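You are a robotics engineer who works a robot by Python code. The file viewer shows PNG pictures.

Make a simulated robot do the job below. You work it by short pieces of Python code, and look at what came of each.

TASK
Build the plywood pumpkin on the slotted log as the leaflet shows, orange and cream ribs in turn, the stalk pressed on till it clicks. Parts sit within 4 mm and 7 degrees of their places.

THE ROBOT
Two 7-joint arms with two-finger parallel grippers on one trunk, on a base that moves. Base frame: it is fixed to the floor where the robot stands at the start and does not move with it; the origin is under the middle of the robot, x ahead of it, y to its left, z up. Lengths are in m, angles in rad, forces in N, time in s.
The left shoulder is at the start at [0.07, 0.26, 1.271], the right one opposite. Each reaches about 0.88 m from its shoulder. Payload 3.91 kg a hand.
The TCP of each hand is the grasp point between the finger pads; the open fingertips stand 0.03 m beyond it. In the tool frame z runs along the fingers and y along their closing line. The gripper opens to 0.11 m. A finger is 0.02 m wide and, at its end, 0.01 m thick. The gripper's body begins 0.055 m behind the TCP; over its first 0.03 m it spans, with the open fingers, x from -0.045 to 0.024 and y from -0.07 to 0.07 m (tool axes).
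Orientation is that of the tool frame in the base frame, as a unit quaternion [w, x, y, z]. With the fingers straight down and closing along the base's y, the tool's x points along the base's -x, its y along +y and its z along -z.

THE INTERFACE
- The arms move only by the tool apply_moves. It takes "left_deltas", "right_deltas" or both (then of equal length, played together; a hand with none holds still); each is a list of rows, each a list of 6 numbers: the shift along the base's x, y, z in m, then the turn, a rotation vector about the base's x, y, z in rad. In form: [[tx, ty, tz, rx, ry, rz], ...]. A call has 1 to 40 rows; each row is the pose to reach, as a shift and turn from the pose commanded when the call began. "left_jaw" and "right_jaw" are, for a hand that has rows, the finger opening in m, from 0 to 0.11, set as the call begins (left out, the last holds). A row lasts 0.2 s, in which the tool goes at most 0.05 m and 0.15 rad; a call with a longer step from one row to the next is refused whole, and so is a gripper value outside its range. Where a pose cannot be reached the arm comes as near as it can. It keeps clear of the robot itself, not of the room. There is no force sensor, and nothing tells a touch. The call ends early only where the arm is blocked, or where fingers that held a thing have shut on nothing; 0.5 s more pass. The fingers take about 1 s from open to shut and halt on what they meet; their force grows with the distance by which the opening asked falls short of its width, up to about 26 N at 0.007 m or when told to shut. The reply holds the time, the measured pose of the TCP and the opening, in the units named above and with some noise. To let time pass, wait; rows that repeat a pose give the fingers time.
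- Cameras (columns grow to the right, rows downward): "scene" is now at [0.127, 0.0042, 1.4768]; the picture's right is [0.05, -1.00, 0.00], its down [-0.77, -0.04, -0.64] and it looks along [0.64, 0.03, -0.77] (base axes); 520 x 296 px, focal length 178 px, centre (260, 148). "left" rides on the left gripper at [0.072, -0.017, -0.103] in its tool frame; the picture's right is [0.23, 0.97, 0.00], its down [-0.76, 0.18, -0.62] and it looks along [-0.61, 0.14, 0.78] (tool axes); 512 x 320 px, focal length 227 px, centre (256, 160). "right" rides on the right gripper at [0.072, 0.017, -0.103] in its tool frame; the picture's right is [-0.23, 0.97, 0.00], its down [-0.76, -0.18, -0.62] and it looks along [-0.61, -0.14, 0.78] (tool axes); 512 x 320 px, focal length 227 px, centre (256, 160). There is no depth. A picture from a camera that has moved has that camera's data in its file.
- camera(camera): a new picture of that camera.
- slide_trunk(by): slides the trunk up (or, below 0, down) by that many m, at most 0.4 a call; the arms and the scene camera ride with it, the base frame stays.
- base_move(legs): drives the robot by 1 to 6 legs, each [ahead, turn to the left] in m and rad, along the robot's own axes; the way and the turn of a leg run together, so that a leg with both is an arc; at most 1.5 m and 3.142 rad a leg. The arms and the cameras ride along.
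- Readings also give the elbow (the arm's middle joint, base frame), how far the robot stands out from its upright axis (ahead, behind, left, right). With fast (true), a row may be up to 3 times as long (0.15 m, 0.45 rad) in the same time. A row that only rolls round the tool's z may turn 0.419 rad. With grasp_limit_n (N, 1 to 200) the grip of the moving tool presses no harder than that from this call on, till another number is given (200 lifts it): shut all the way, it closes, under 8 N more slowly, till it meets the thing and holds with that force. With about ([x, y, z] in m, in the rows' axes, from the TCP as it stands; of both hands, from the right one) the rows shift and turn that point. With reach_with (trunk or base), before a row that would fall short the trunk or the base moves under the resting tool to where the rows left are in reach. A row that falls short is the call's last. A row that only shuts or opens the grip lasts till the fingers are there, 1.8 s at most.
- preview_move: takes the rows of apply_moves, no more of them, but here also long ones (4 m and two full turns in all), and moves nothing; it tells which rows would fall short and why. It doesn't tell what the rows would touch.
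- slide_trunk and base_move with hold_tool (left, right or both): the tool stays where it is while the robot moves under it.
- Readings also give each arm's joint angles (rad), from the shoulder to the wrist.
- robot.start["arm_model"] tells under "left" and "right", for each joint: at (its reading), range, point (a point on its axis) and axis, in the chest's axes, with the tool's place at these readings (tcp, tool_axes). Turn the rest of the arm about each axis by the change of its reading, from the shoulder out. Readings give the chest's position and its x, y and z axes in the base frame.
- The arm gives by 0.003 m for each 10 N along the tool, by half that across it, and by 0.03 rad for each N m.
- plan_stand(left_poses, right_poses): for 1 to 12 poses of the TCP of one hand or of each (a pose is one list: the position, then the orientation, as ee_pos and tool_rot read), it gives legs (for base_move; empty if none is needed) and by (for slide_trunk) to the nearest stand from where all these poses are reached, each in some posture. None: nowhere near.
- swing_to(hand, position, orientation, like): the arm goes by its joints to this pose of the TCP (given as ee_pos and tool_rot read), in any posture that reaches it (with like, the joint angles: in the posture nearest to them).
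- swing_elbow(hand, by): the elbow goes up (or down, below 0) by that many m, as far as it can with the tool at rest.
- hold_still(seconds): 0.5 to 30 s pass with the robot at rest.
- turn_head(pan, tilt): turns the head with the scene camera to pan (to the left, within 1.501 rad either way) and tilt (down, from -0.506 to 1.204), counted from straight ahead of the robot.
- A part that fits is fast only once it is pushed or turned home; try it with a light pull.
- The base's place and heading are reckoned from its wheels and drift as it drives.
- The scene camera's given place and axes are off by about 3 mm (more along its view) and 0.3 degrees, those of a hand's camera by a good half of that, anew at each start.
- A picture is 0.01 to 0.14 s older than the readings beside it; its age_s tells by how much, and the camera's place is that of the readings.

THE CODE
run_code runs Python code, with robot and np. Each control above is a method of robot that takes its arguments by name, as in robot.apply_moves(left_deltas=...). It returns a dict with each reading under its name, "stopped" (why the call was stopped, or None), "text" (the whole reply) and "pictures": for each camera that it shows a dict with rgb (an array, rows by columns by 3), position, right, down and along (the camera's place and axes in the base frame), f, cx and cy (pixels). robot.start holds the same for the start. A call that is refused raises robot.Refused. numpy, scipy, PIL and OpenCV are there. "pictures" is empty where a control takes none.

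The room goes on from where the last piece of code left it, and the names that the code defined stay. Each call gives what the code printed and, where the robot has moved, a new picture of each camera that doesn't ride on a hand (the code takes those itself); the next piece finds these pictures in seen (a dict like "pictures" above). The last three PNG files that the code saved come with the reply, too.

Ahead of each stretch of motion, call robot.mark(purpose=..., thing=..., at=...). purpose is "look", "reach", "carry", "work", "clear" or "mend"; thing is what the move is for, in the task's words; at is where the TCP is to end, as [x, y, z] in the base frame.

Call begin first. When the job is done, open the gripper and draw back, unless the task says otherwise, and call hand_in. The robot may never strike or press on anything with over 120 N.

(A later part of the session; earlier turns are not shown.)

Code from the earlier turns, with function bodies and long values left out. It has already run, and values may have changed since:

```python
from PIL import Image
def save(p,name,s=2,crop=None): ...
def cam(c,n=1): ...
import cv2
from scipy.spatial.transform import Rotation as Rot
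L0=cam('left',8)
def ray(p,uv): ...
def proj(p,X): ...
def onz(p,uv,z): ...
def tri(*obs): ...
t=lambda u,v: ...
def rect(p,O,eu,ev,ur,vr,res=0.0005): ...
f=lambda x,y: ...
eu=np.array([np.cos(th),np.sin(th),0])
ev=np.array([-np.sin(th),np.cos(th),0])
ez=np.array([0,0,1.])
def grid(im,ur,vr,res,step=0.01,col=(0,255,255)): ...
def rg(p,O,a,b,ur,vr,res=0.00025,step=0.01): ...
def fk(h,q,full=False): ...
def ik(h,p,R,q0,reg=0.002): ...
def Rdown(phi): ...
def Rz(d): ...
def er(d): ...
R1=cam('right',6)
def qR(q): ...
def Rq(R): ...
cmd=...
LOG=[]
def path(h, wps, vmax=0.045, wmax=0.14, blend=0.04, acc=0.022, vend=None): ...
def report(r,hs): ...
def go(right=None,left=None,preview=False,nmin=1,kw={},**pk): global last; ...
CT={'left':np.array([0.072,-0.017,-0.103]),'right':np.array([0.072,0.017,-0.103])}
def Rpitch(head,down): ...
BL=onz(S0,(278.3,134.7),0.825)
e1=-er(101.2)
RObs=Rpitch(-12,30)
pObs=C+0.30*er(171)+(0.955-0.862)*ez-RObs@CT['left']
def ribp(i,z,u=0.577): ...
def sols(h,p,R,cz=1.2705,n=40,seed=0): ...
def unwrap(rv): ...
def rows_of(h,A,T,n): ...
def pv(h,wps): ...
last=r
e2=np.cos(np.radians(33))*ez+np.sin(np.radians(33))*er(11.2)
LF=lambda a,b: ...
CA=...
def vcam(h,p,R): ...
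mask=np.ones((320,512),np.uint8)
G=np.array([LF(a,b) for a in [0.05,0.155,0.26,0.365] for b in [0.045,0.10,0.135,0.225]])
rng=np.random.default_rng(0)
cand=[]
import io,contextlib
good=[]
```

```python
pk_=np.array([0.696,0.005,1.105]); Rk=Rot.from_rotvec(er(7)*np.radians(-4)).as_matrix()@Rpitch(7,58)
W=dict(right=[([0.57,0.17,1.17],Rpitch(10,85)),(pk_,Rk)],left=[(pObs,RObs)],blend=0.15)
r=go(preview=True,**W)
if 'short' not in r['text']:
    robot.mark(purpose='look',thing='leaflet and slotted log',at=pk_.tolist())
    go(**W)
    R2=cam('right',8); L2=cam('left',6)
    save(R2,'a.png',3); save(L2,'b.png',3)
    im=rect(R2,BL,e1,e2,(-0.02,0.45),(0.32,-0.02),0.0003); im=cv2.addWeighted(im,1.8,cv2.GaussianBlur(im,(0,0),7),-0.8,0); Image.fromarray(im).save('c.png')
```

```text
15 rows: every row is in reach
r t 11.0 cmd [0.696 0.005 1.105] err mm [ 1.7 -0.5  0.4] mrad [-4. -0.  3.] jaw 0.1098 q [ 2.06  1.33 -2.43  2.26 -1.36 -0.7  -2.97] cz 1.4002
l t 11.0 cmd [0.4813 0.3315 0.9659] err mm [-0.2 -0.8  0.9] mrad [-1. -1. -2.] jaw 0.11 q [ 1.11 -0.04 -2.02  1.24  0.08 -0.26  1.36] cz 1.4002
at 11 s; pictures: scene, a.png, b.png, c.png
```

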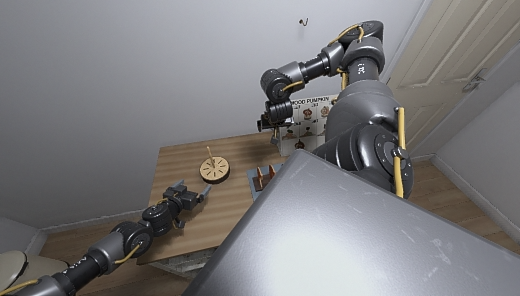

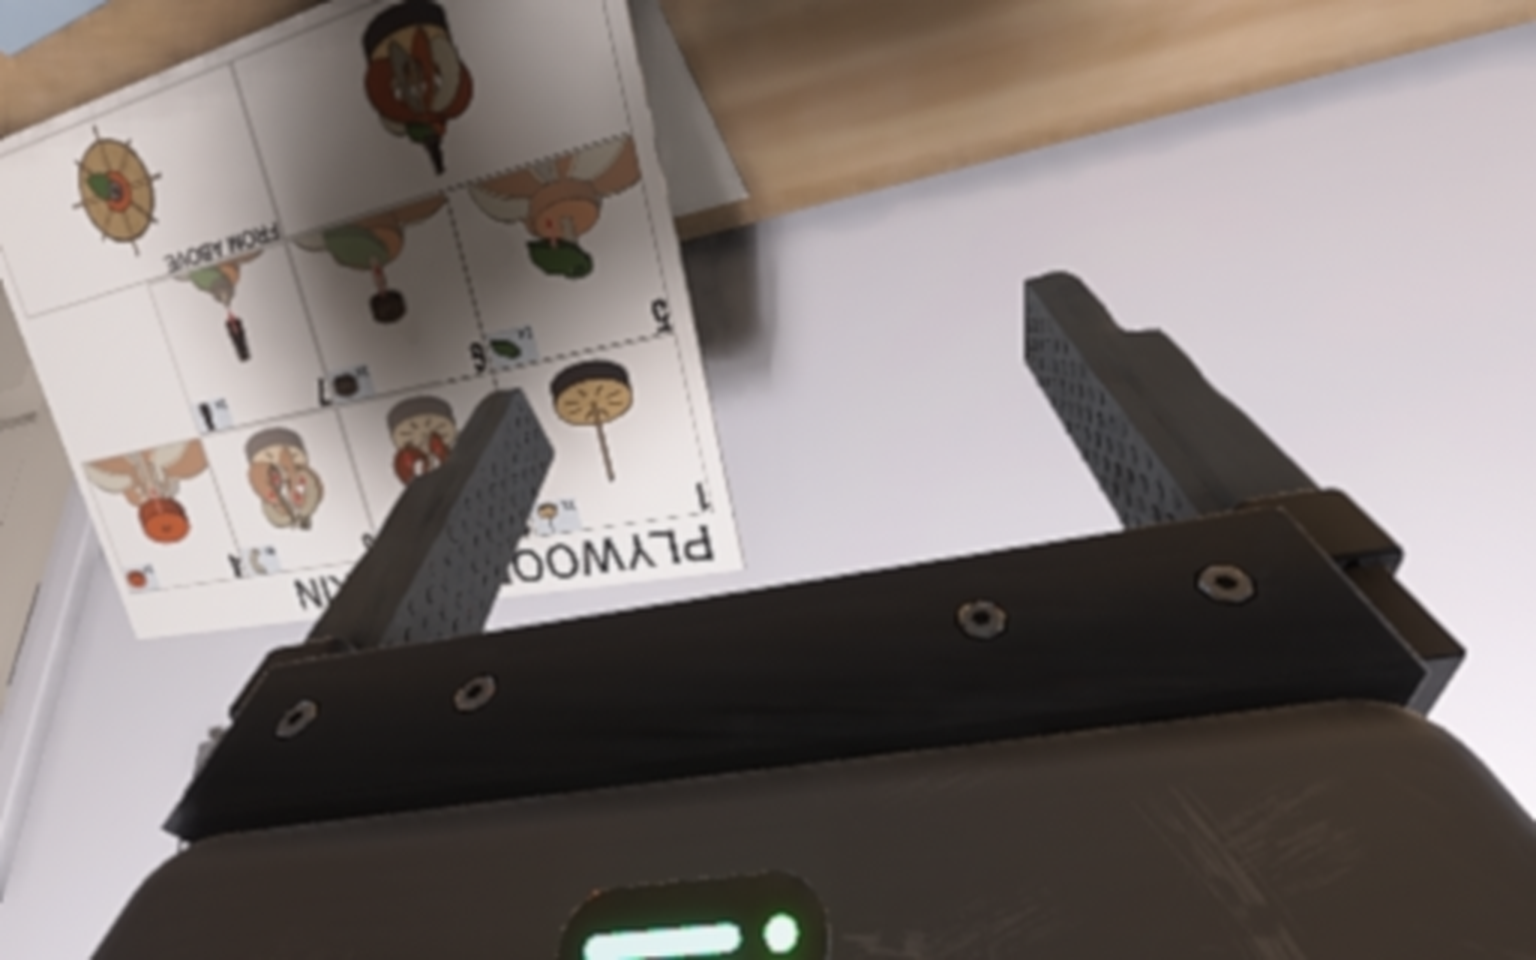

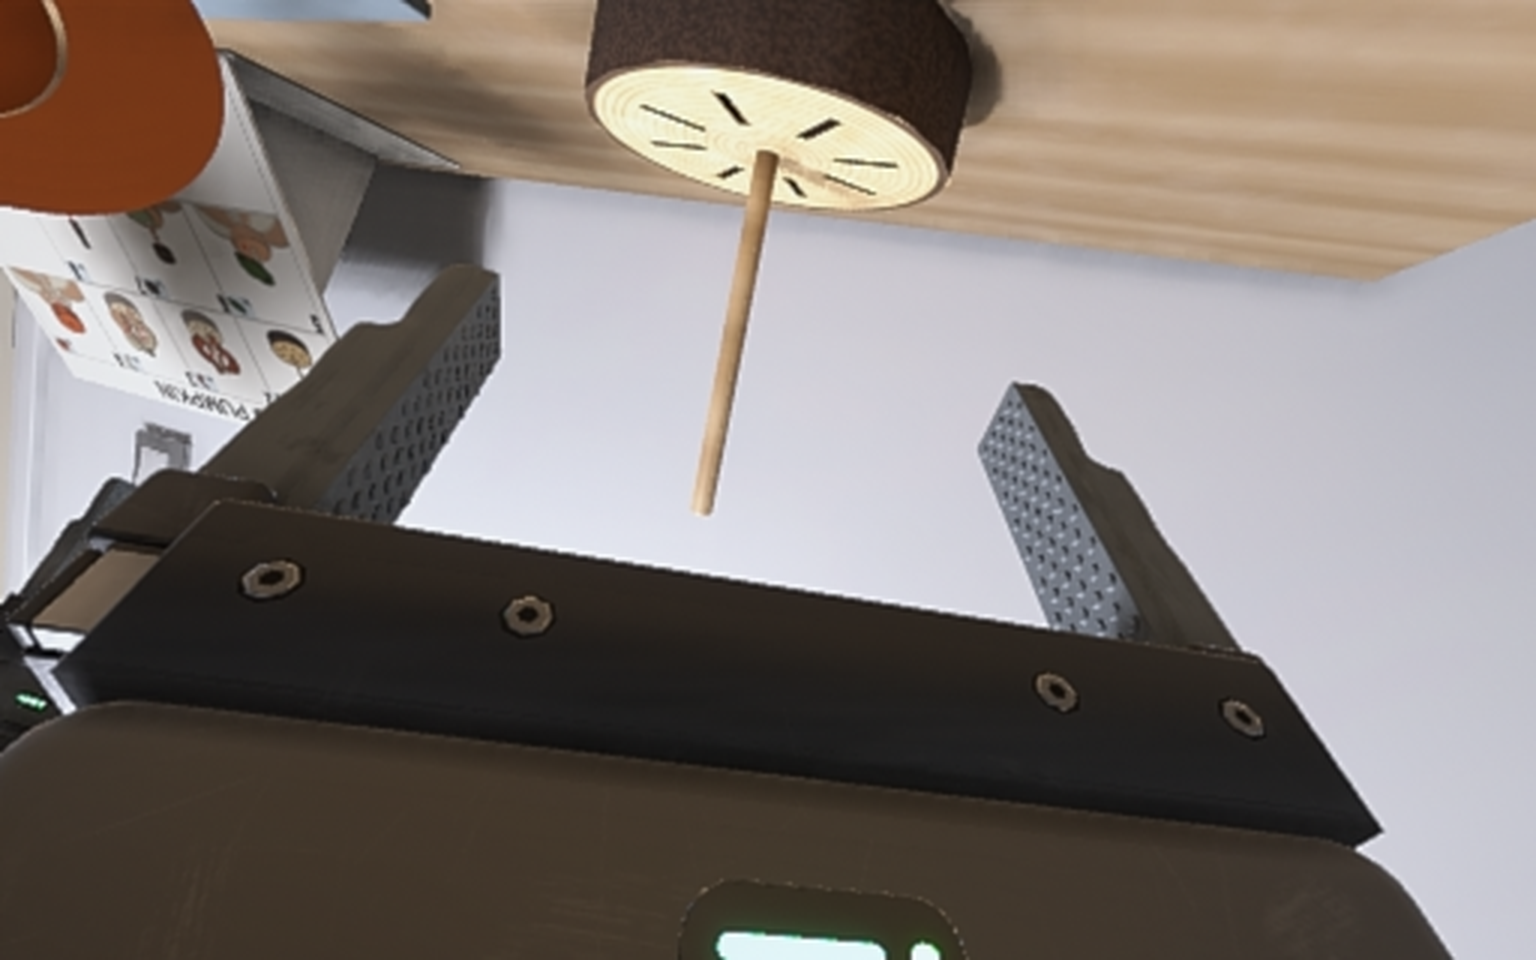

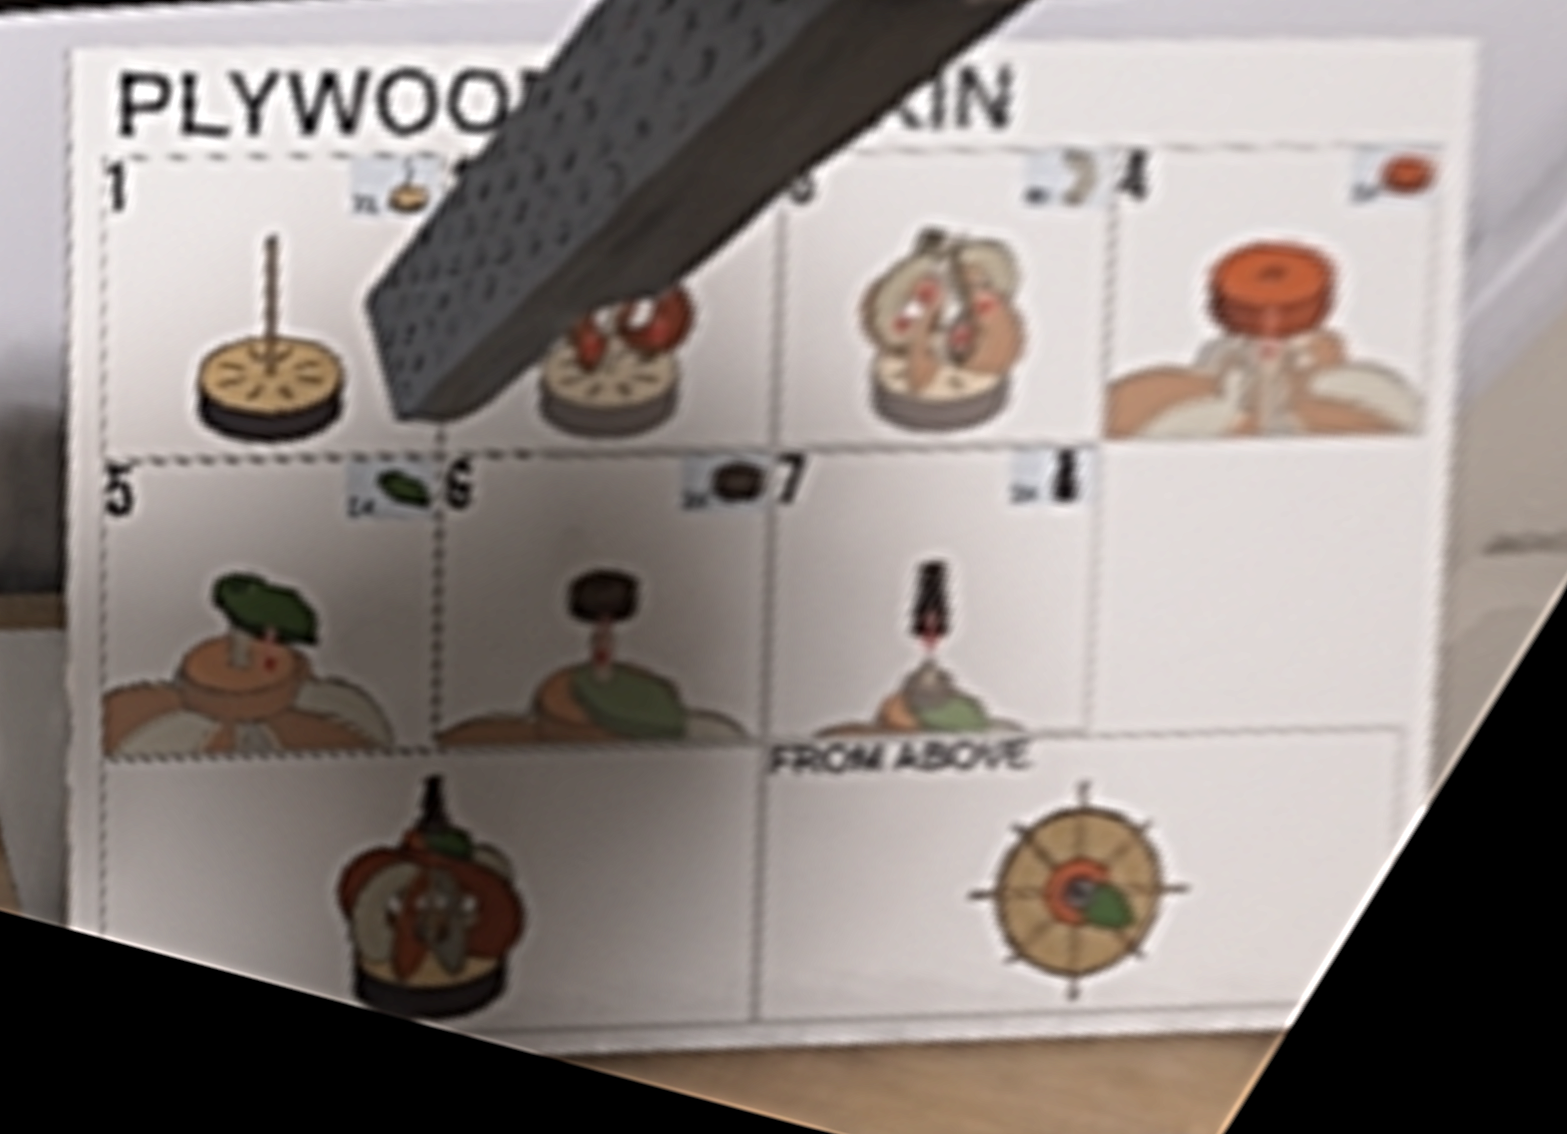

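```python
p=ribp(0,1.045)+0.045*ev
robot.mark(purpose='reach',thing='first orange rib',at=ribp(0,0.945).tolist())
go(right=[(p,Rdown(105))])
R3=cam('right',8); save(R3,'a.png',3)
ims=[rg(P_,-0.091*ev,eu,ez,(0.52,0.64),(0.99,0.82)) for P_ in [R3,R1,L2]]
Image.fromarray(np.hstack(ims)).save('b.png')
print(R3['position']-(cmd['right'][0]+cmd['right'][1]@CT['right']))
```

```text
r t 13.9 cmd [0.5688 0.1079 1.045 ] err mm [0.8 0.5 0.9] mrad [-4. -5. -6.] jaw 0.1098 q [ 1.72  1.04 -2.18  2.15 -1.13 -0.18 -1.39] cz 1.3998
[-0.0005  0.0015  0.0003]
at 14 s; pictures: scene, a.png, b.png
```

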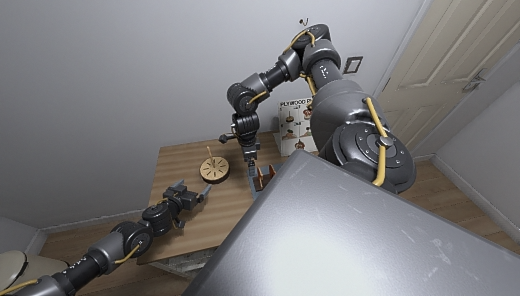

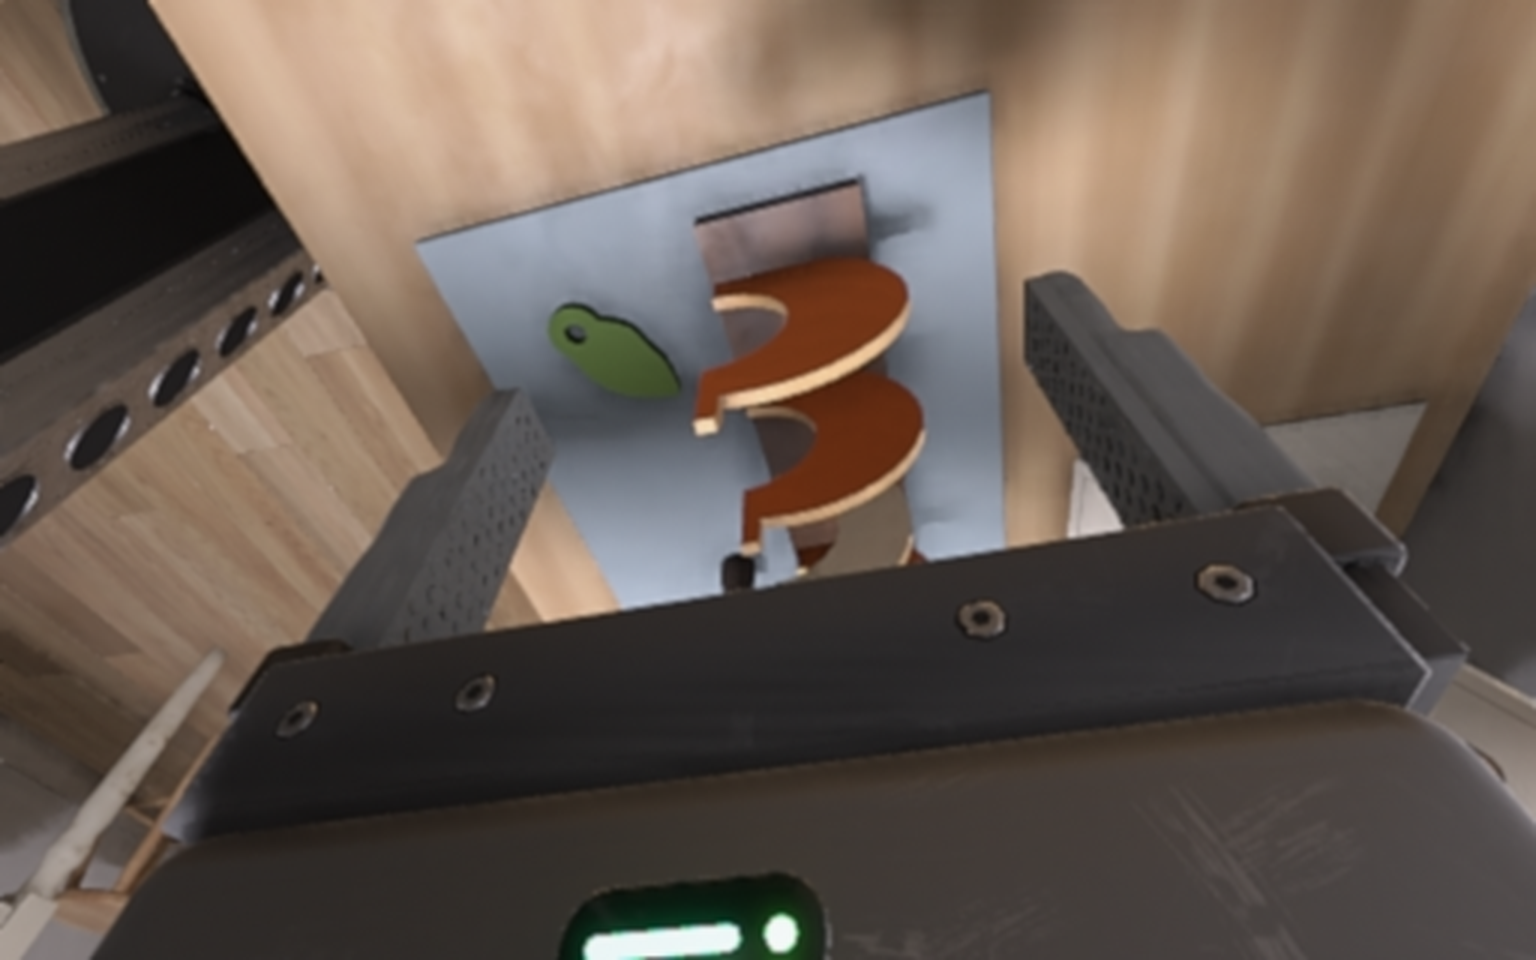

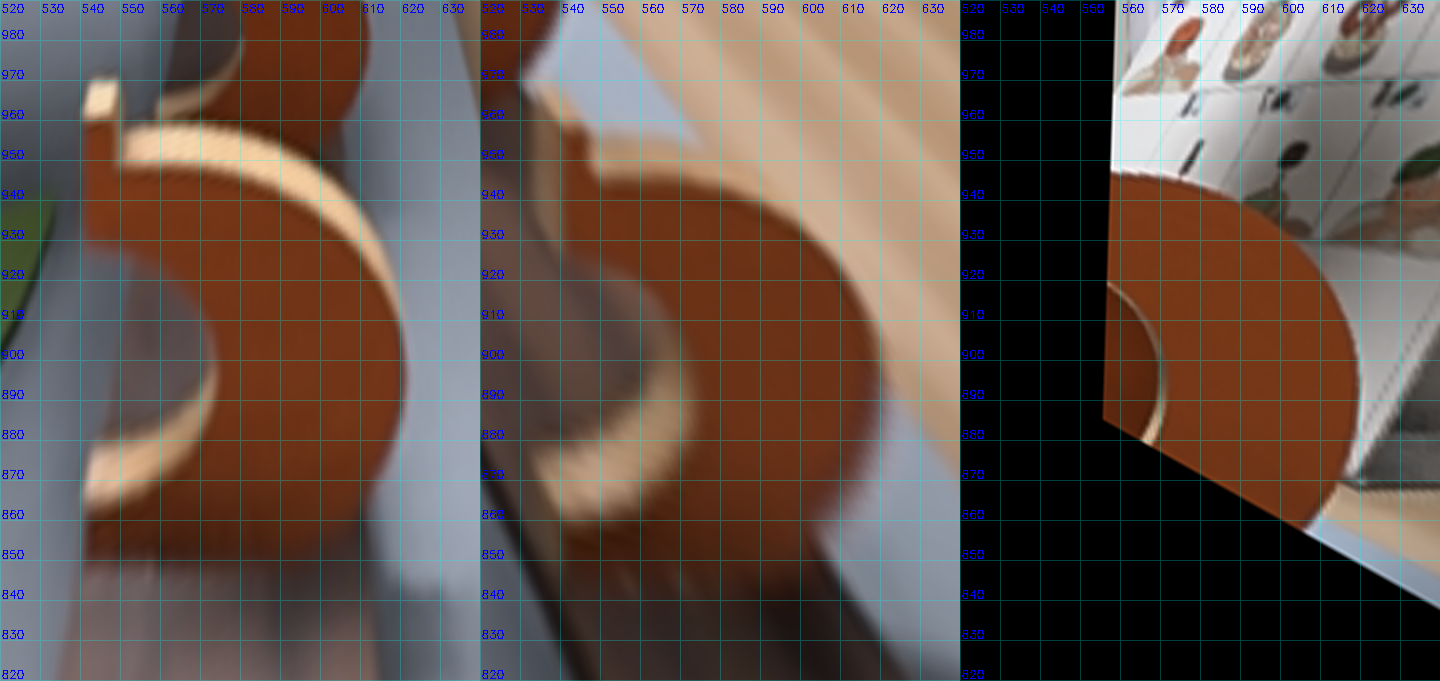

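```python
robot.mark(purpose='reach',thing='first orange rib',at=ribp(0,0.955,0.570).tolist())
go(right=[(ribp(0,1.02,0.570),Rdown(25)),(ribp(0,0.99,0.570),Rdown(15.5))],kw=dict(right_jaw=0.03))
R4=cam('right',8); save(R4,'a.png',3)
print(R4['position']-(cmd['right'][0]+cmd['right'][1]@CT['right']))
L3=cam('left',4); save(L3,'b.png',3)
save(L2,'c.png',8,(185,0,335,180))
```

```text
r t 17.1 cmd [0.5741 0.0627 0.99  ] err mm [ 1.3 -1.2  0.6] mrad [1. 4. 2.] jaw 0.0303 q [ 1.54  1.15 -2.15  2.1  -1.03 -0.3  -0.01] cz 1.3999
[ 0.0017 -0.0001  0.0004]
at 17 s; pictures: scene, a.png, b.png, c.png
```

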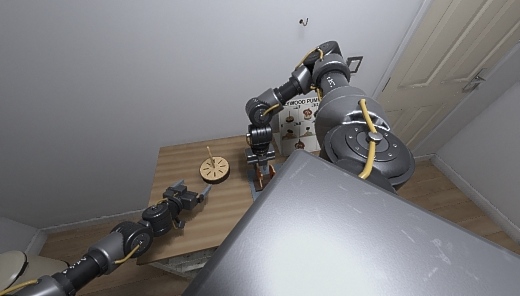

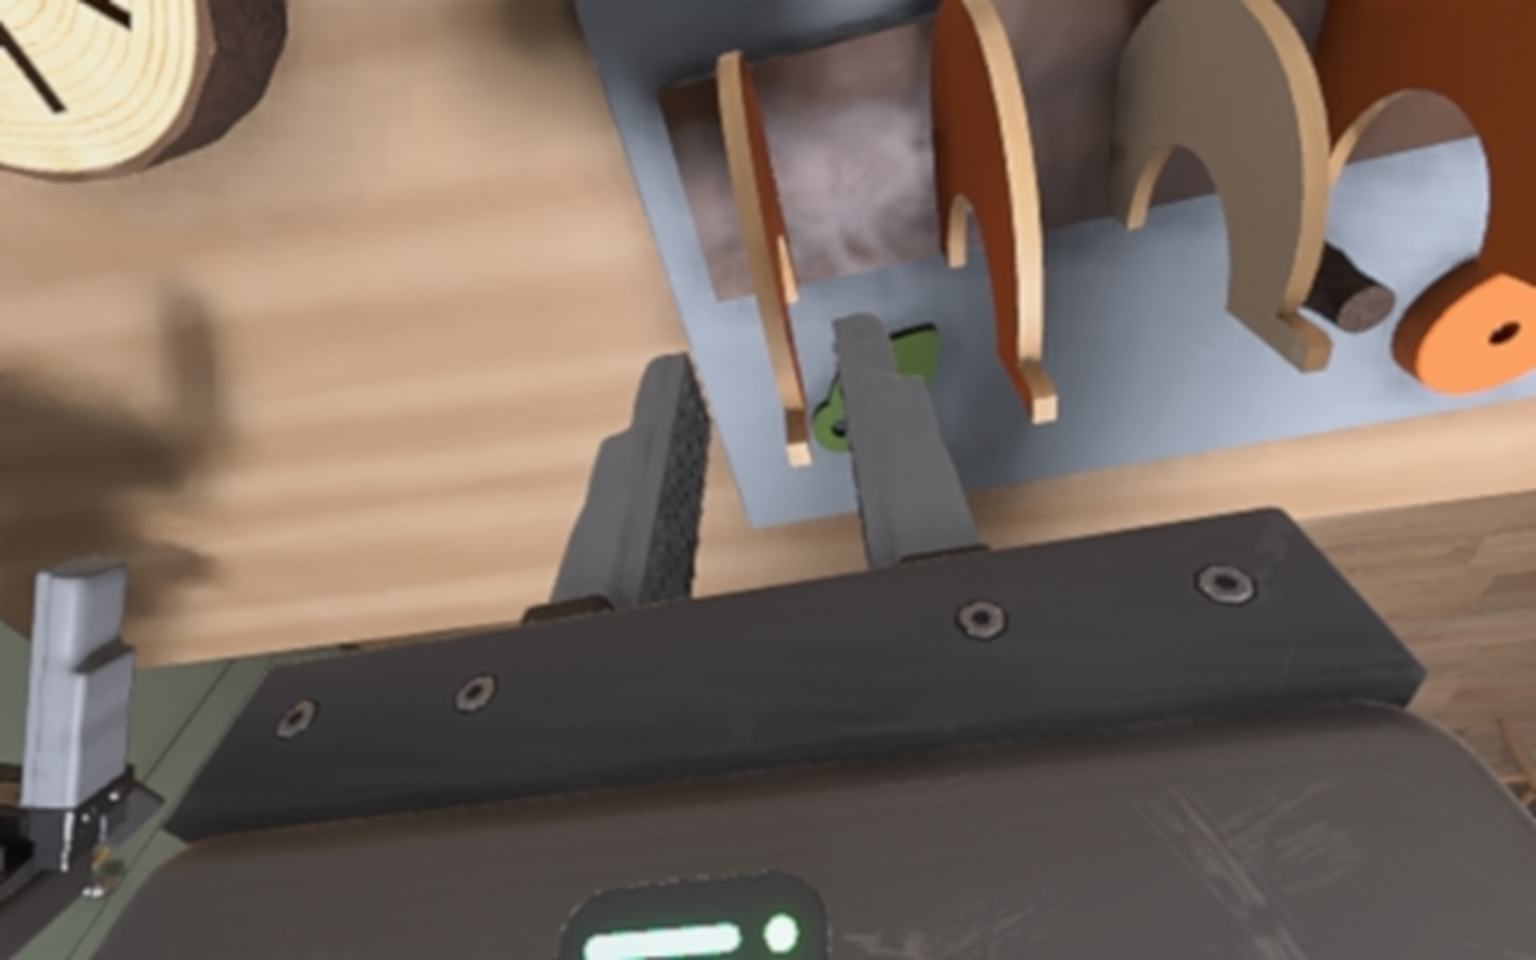

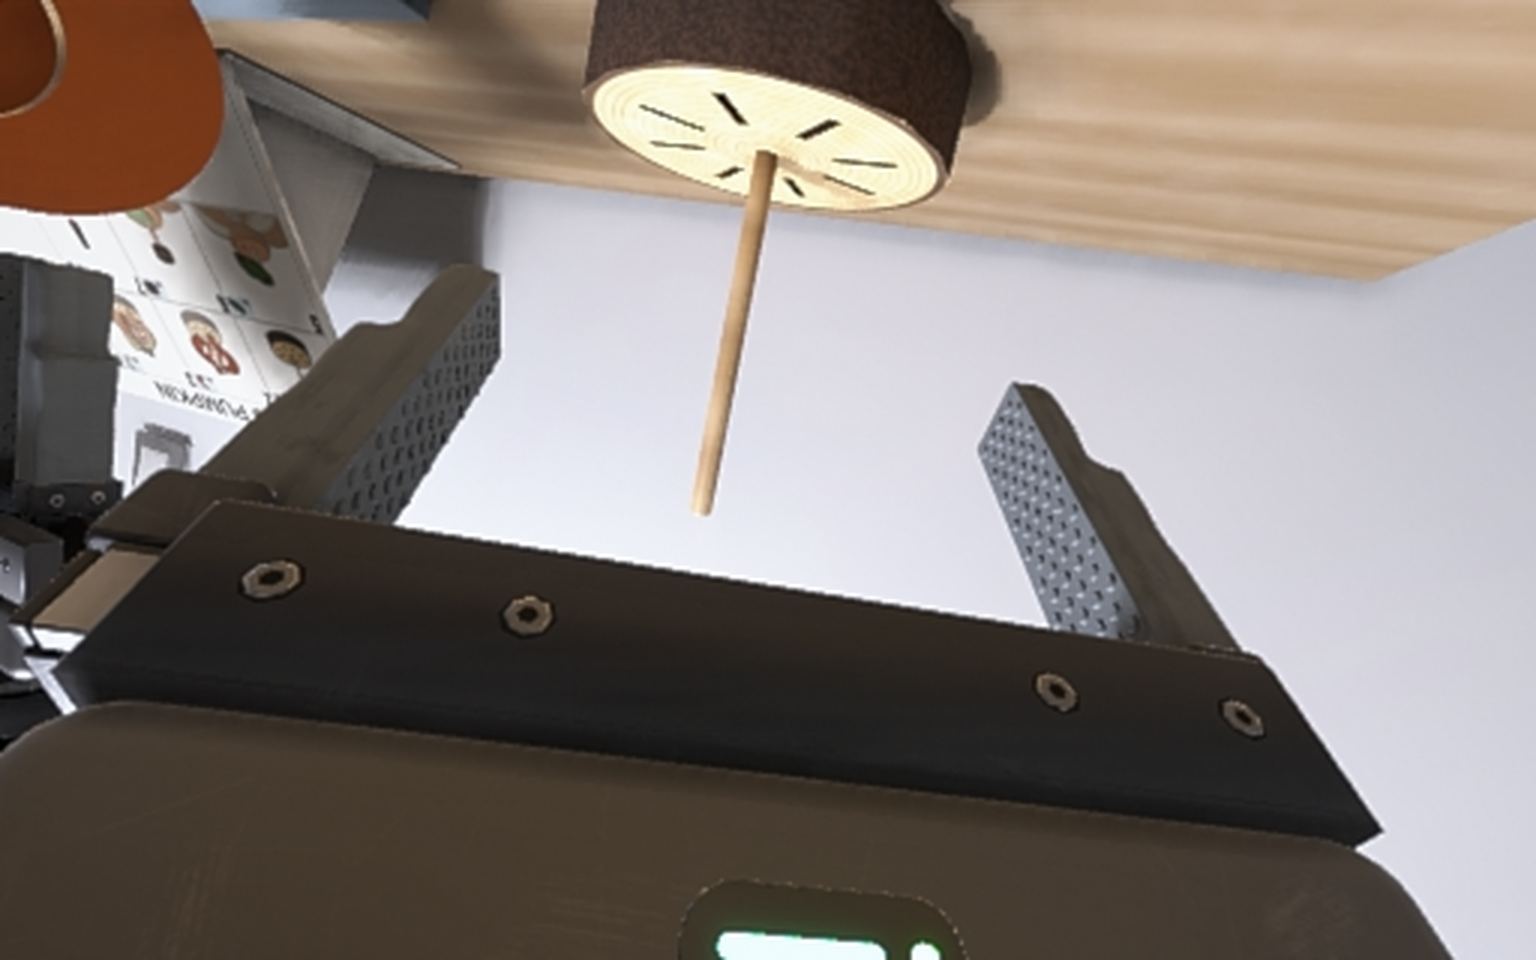

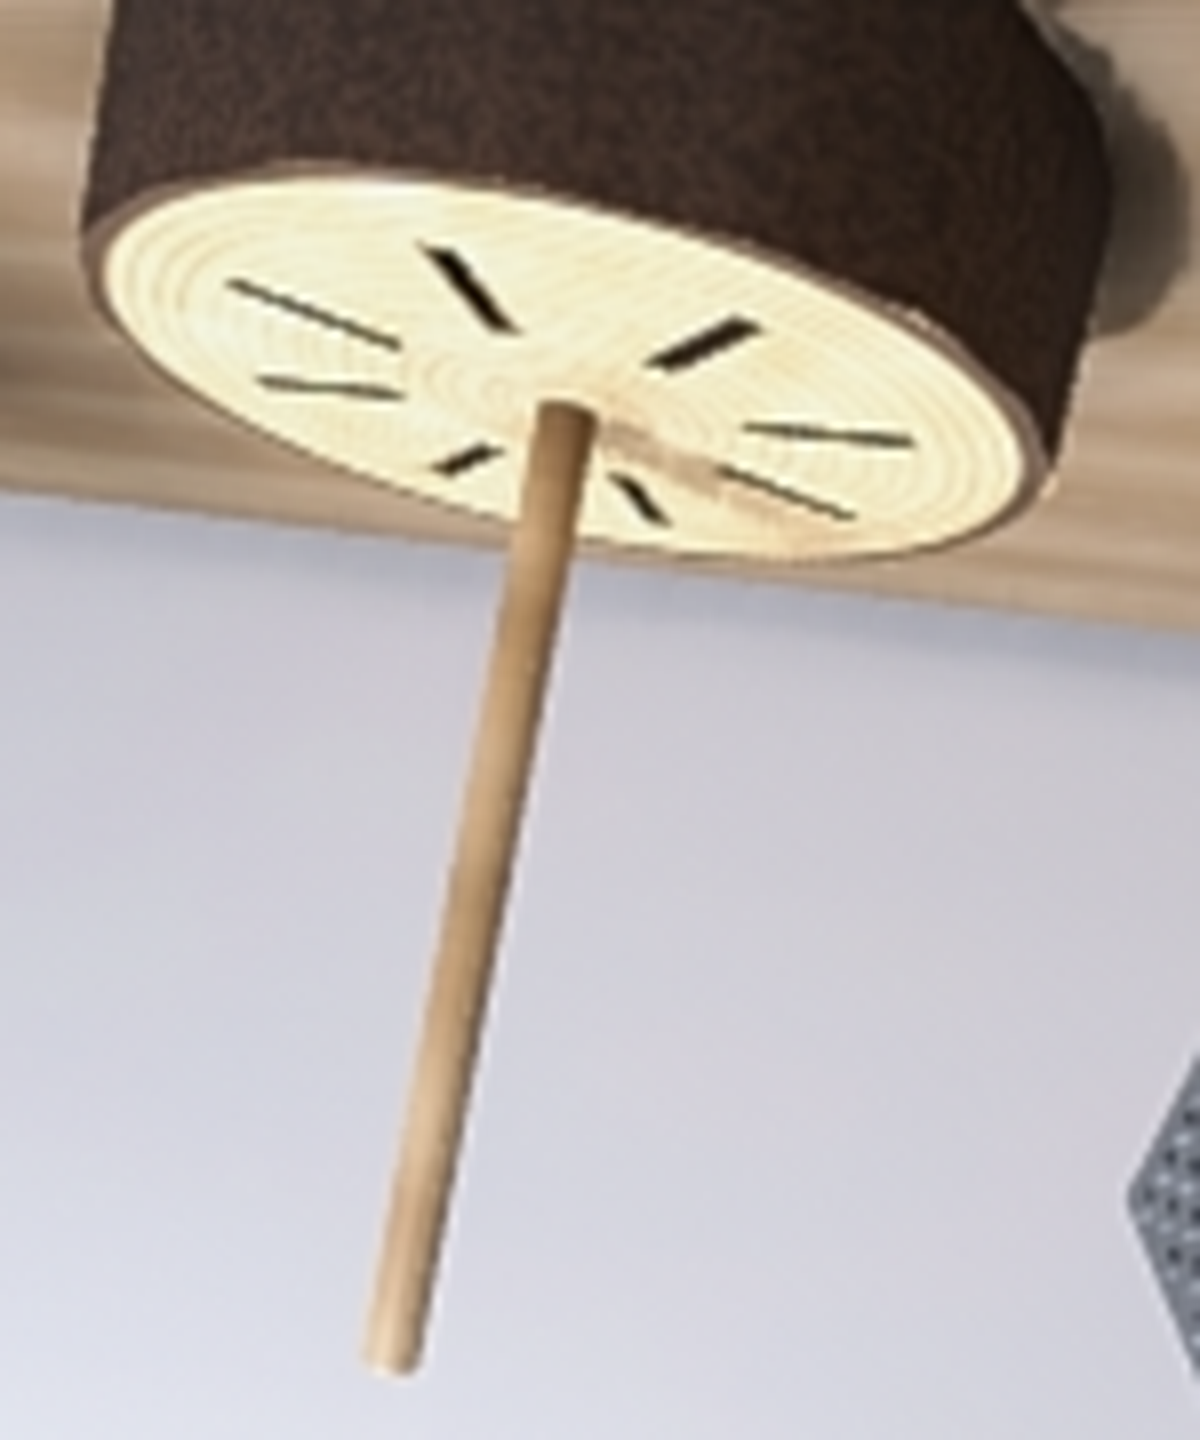

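```python
def overlay(p,lines,name,s=4,crop=None,pts=(),gam=1.0):
    crop=crop or (0,0,p['rgb'].shape[1],p['rgb'].shape[0])
    src=(255*(p['rgb']/255.)**gam).astype(np.uint8)
    im=np.array(Image.fromarray(src).crop(crop).resize((int((crop[2]-crop[0])*s),int((crop[3]-crop[1])*s)),Image.BICUBIC))
    for l in lines:
        uv=(proj(p,np.array(l))-crop[:2])*s-0.5
        cv2.polylines(im,[np.round(np.clip(uv,-1e4,1e4)*16).astype(np.int32)],False,(0,255,0),1,cv2.LINE_AA,4)
    for uv in pts: cv2.circle(im,tuple(np.round(((np.array(uv)-crop[:2])*s-0.5)*16).astype(int).tolist()),24,(255,0,255),-1,cv2.LINE_AA,4)
    if name: Image.fromarray(im).save(name)
    return im
def tcam(p,h='right'):
    v=vcam(h,np.zeros(3),np.eye(3)); v['rgb']=p['rgb']; return v
fl=lambda w:[[[0.01,s*w/2,-0.03],[0.01,s*w/2,0.03],[-0.01,s*w/2,0.03],[-0.01,s*w/2,-0.03]] for s in (1,-1)]
overlay(tcam(R4),fl(0.0303),'a.png',8,(190,10,370,210))
overlay(tcam(R3),fl(0.1098),'b.png',6,(120,80,400,220))
print('prong top',tri((R3,t(706,427)),(R4,t(799,454))), tri((R3,t(750,549)),(R4,t(1045,408)),(R1,t(111,192))))
print('foot tip',tri((R3,t(715,303)),(R4,t(791,301))))
print('rack corners',tri((R3,t(695,225)),(R4,t(719,303))),tri((R3,t(860,183)),(R4,t(658,93))))
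print('mat corner',tri((R3,t(416,242)),(R4,t(754,528))))
print('leaf hole',tri((R3,t(575,330)),(R1,t(383,33))))
for uv in [t(799,454),t(1045,408),t(1314,357)]: X=onz(R4,uv,0.957); print(X@eu,X@ev)
```

```text
prong top (array([0.5493, 0.0533, 0.9584]), [array([ 0.2, -0.3]), array([0.3, 0.4])]) (array([ 0.5645, -0.004 ,  0.9574]), [array([ 0.1, -0.8]), array([0.2, 0.5]), array([-0.7, -0. ])])
foot tip (array([0.5462, 0.0529, 0.8605]), [array([-0.1,  0.1]), array([-0.2, -0.2])])
rack corners (array([0.5364, 0.0805, 0.8417]), [array([-0.5,  0.5]), array([-0.5, -0.7])]) (array([0.608 , 0.1002, 0.8411]), [array([-0.5,  0.4]), array([-0.5, -0.7])])
mat corner (array([0.4013, 0.0632, 0.8247]), [array([-0.5,  0.7]), array([-0.5, -0.6])])
leaf hole (array([0.4745, 0.0257, 0.8362]), [array([0.1, 0.2]), array([0.2, 0.1])])
0.542931003359894 -0.09514419170088602
0.5431185097936795 -0.154723252063826
0.5434948511219128 -0.21332404596515753
at 17 s; pictures: a.png, b.png
```

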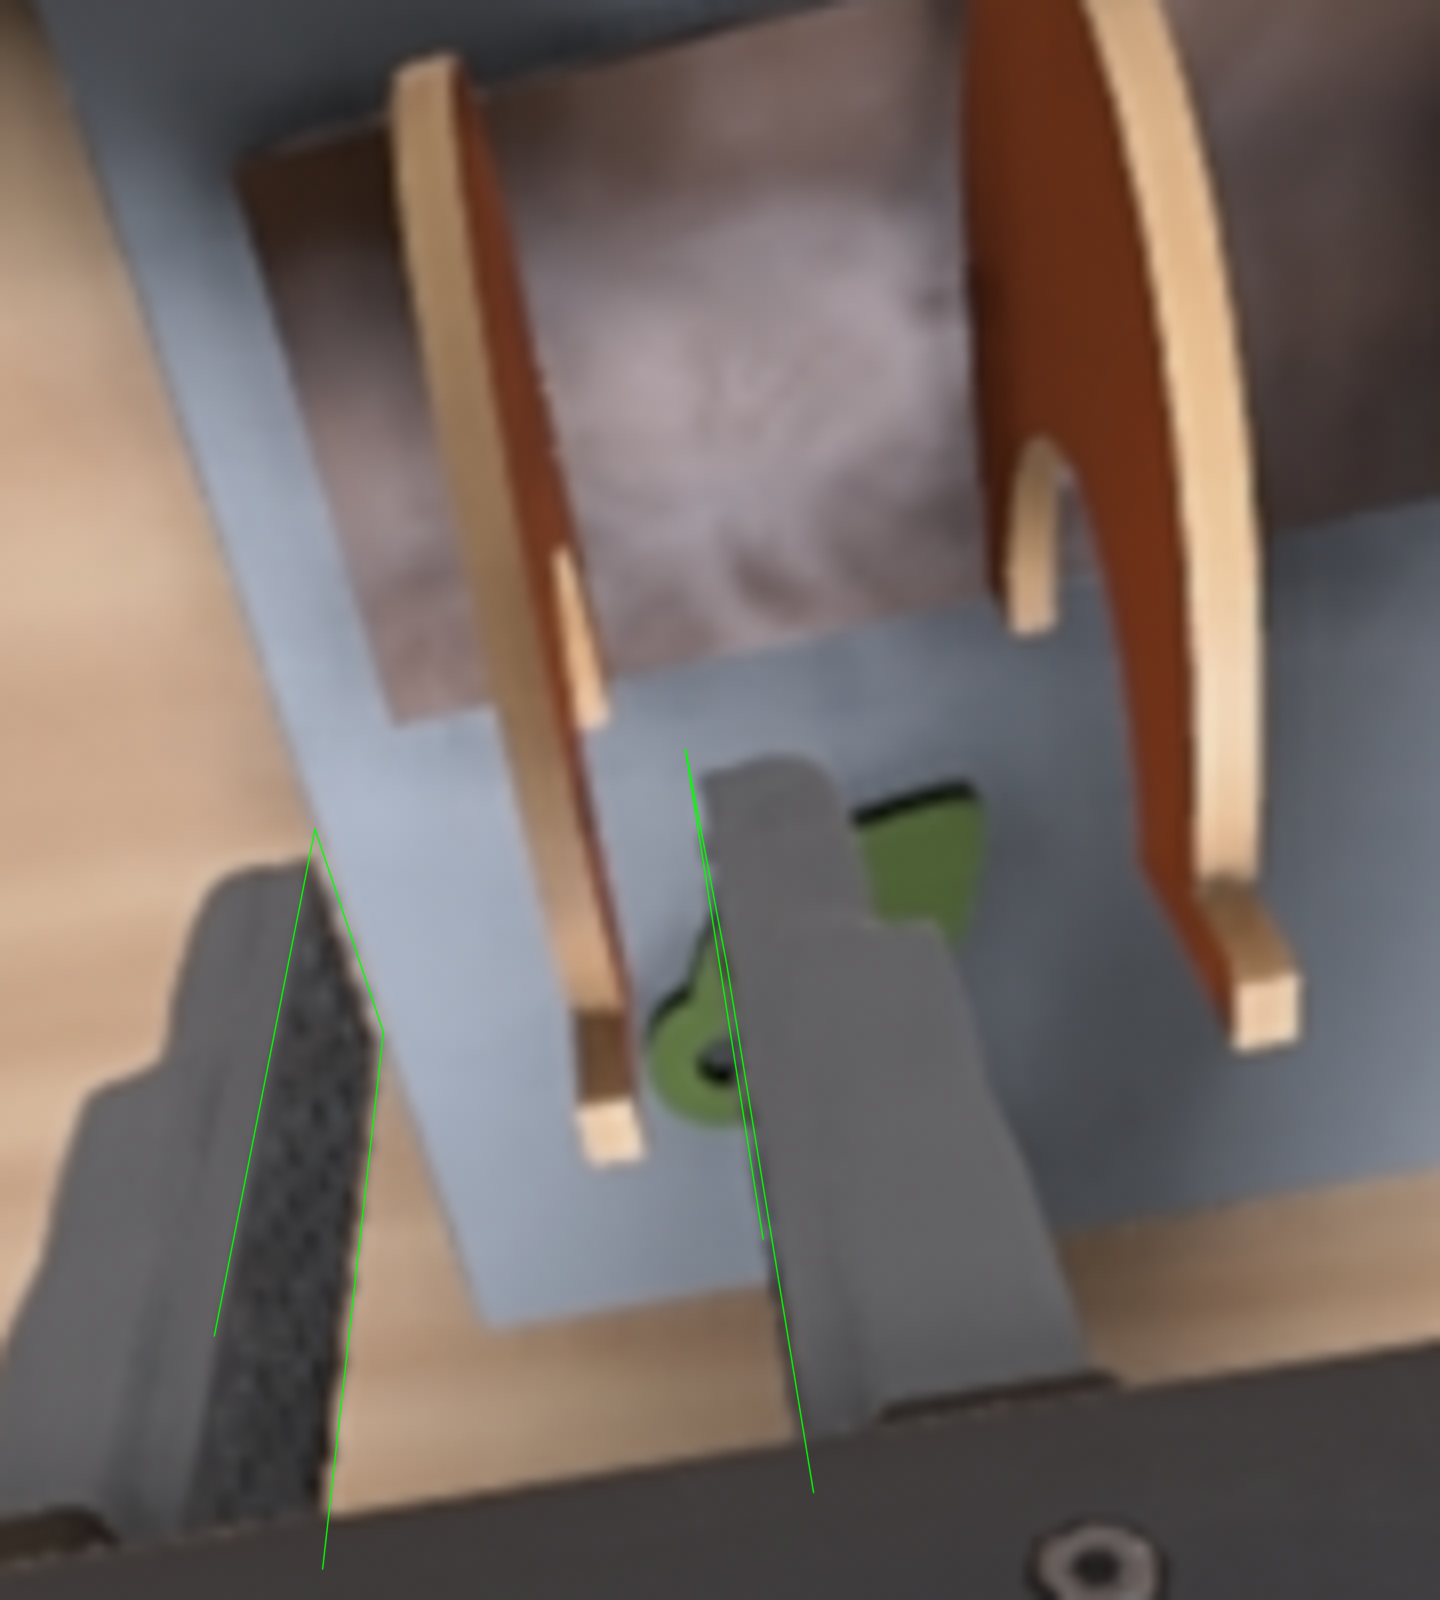

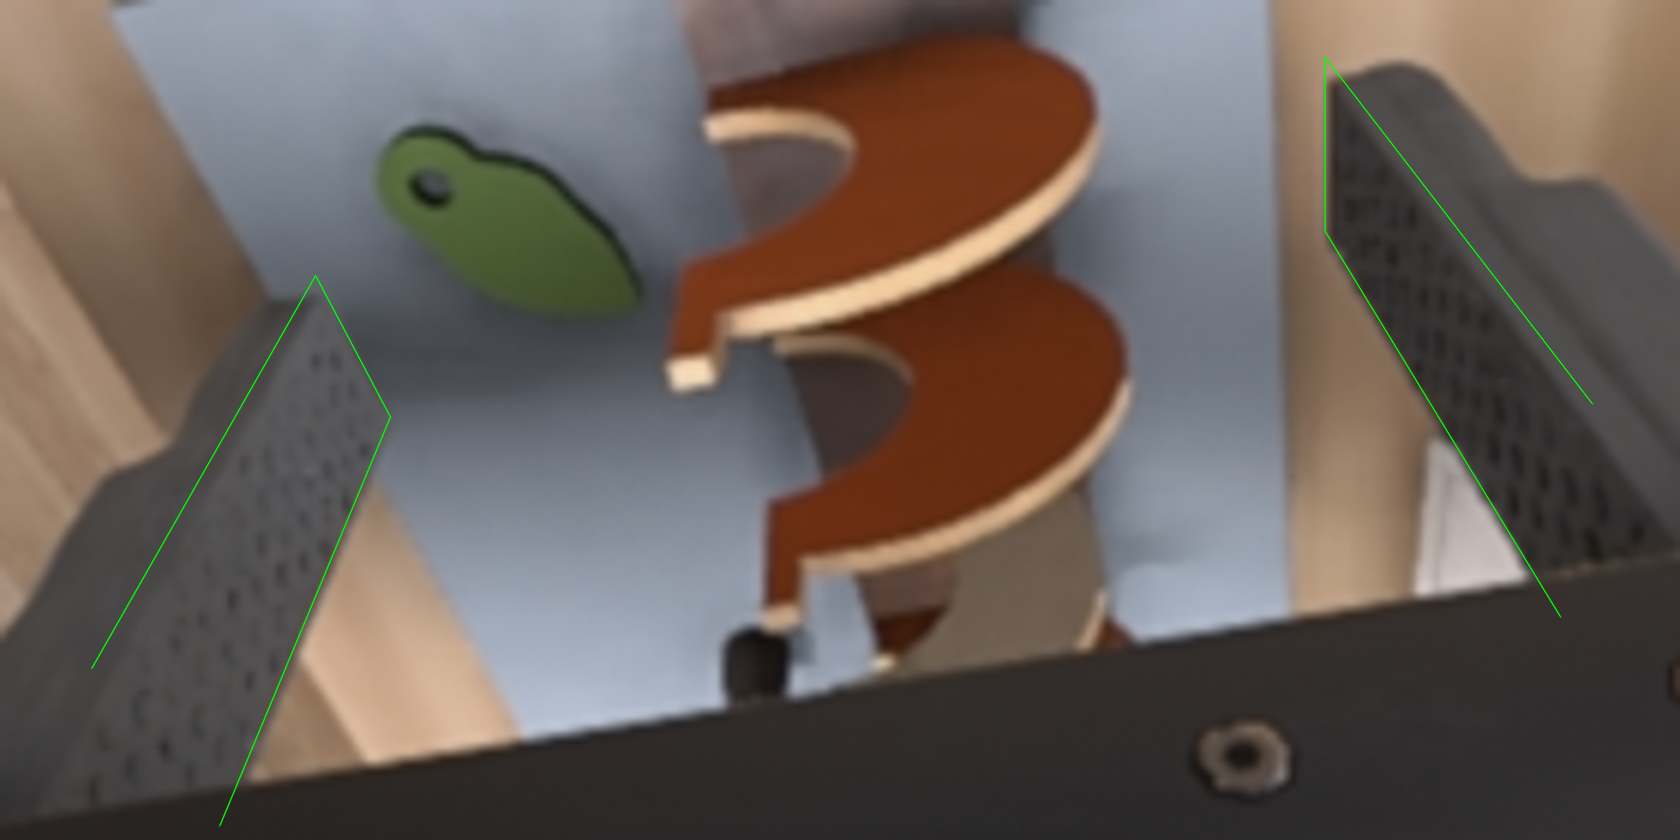

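```python
T4=tcam(R4); g=lambda x,y:(190+x/8,10+y/8)
print('prong',onz(T4,g(611,1132),0.0325),'prong base',onz(T4,g(598,1010),0.0465),'belly',onz(T4,g(427,70),0.0965),'foot',onz(T4,g(607,718),0.13))
print('thick',onz(T4,g(637,1130),0.0325)-onz(T4,g(584,1135),0.0325))
ims=[rg(R3,-0.0928*ev,eu,ez,(0.53,0.63),(0.97,0.83),0.0002),rg(R4,-0.1523*ev,eu,ez,(0.53,0.63),(0.97,0.83),0.0002),rg(L0,-0.0935*ev,eu,ez,(0.53,0.63),(0.97,0.83),0.0002)]
Image.fromarray(np.hstack(ims)).save('b.png')
for r_,c_ in LOG: print((np.array(r_['right_ee_pos'])-c_['right'][0])*1000,(np.array(r_['left_ee_pos'])-c_['left'][0])*1000,Rot.from_matrix(qR(r_['left_tool_rot'])@c_['left'][1].T).as_rotvec()*1000)
print(L2['position'],L3['position'],L2['along'],L3['along'])
```

```text
prong [-0.027   0.0018  0.0325] prong base [-0.0225  0.0019  0.0465] belly [0.0517 0.0025 0.0965] foot [-0.0298  0.0042  0.13  ]
thick [-0.0006  0.0049  0.    ]
[ 1.7 -0.5  0.4] [-0.1855 -0.7638  0.9462] [-0.9573 -1.469  -1.5245]
[0.7578 0.4577 0.9   ] [-0.1855 -0.5638  0.9462] [-0.9573 -1.469  -1.5245]
[ 1.2775 -1.2082  0.6   ] [ 0.0145 -0.6638  1.0462] [-0.7767  0.2534 -1.6298]
[0.3543 0.3393 0.9542] [0.3545 0.3393 0.9542] [ 0.9885 -0.0656  0.1365] [ 0.9885 -0.0656  0.1362]
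at 17 s; pictures: b.png
```

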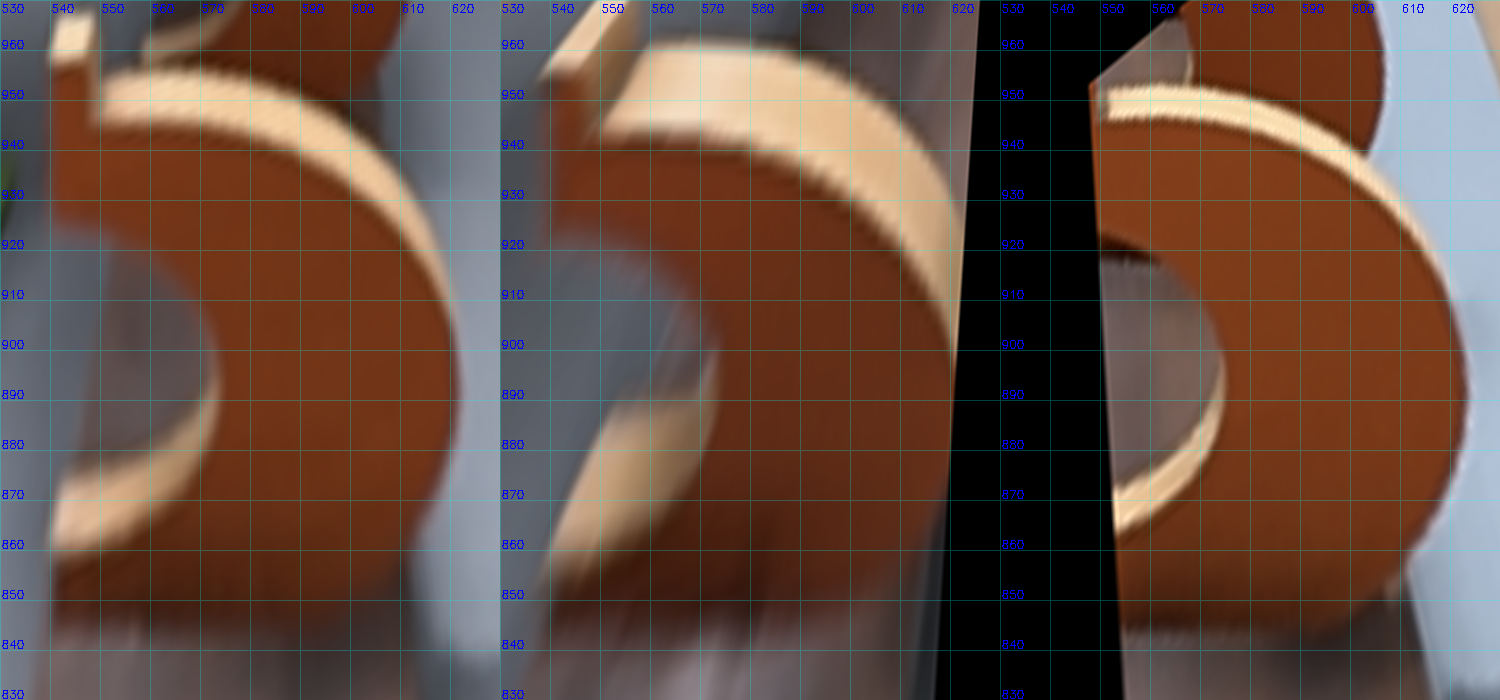

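```python
p=ribp(0,0.9495,0.570)-0.0016*ev
robot.mark(purpose='reach',thing='first orange rib',at=p.tolist())
go(right=[(p,Rdown(15.1))])
R5=cam('right',4)
def grip(w,h='right',n=1,**k):
    global last
    r=robot.apply_moves(**{h+'_deltas':[[0]*6]*n,h+'_jaw':w},**k); last=r; report(r,[h]); return r
grip(0.0)
R6=cam('right',4)
Image.fromarray(np.hstack([overlay(tcam(P_),[],None,5,(200,0,330,210)) for P_ in (R5,R6)])).save('a.png')
```

```text
r t 18.2 cmd [0.5746 0.0612 0.9495] err mm [ 0.5 -1.   0.1] mrad [ 1. -4. -1.] jaw 0.0303 q [ 1.42  1.12 -2.15  2.02 -0.92 -0.35 -0.07] cz 1.3999
r t 19.0 cmd [0.5746 0.0612 0.9495] err mm [ 0.5 -0.9 -0.1] mrad [ 1. -4. -1.] jaw 0.0049 q [ 1.42  1.12 -2.15  2.02 -0.92 -0.35 -0.07] cz 1.3999
at 19 s; pictures: scene, a.png
```

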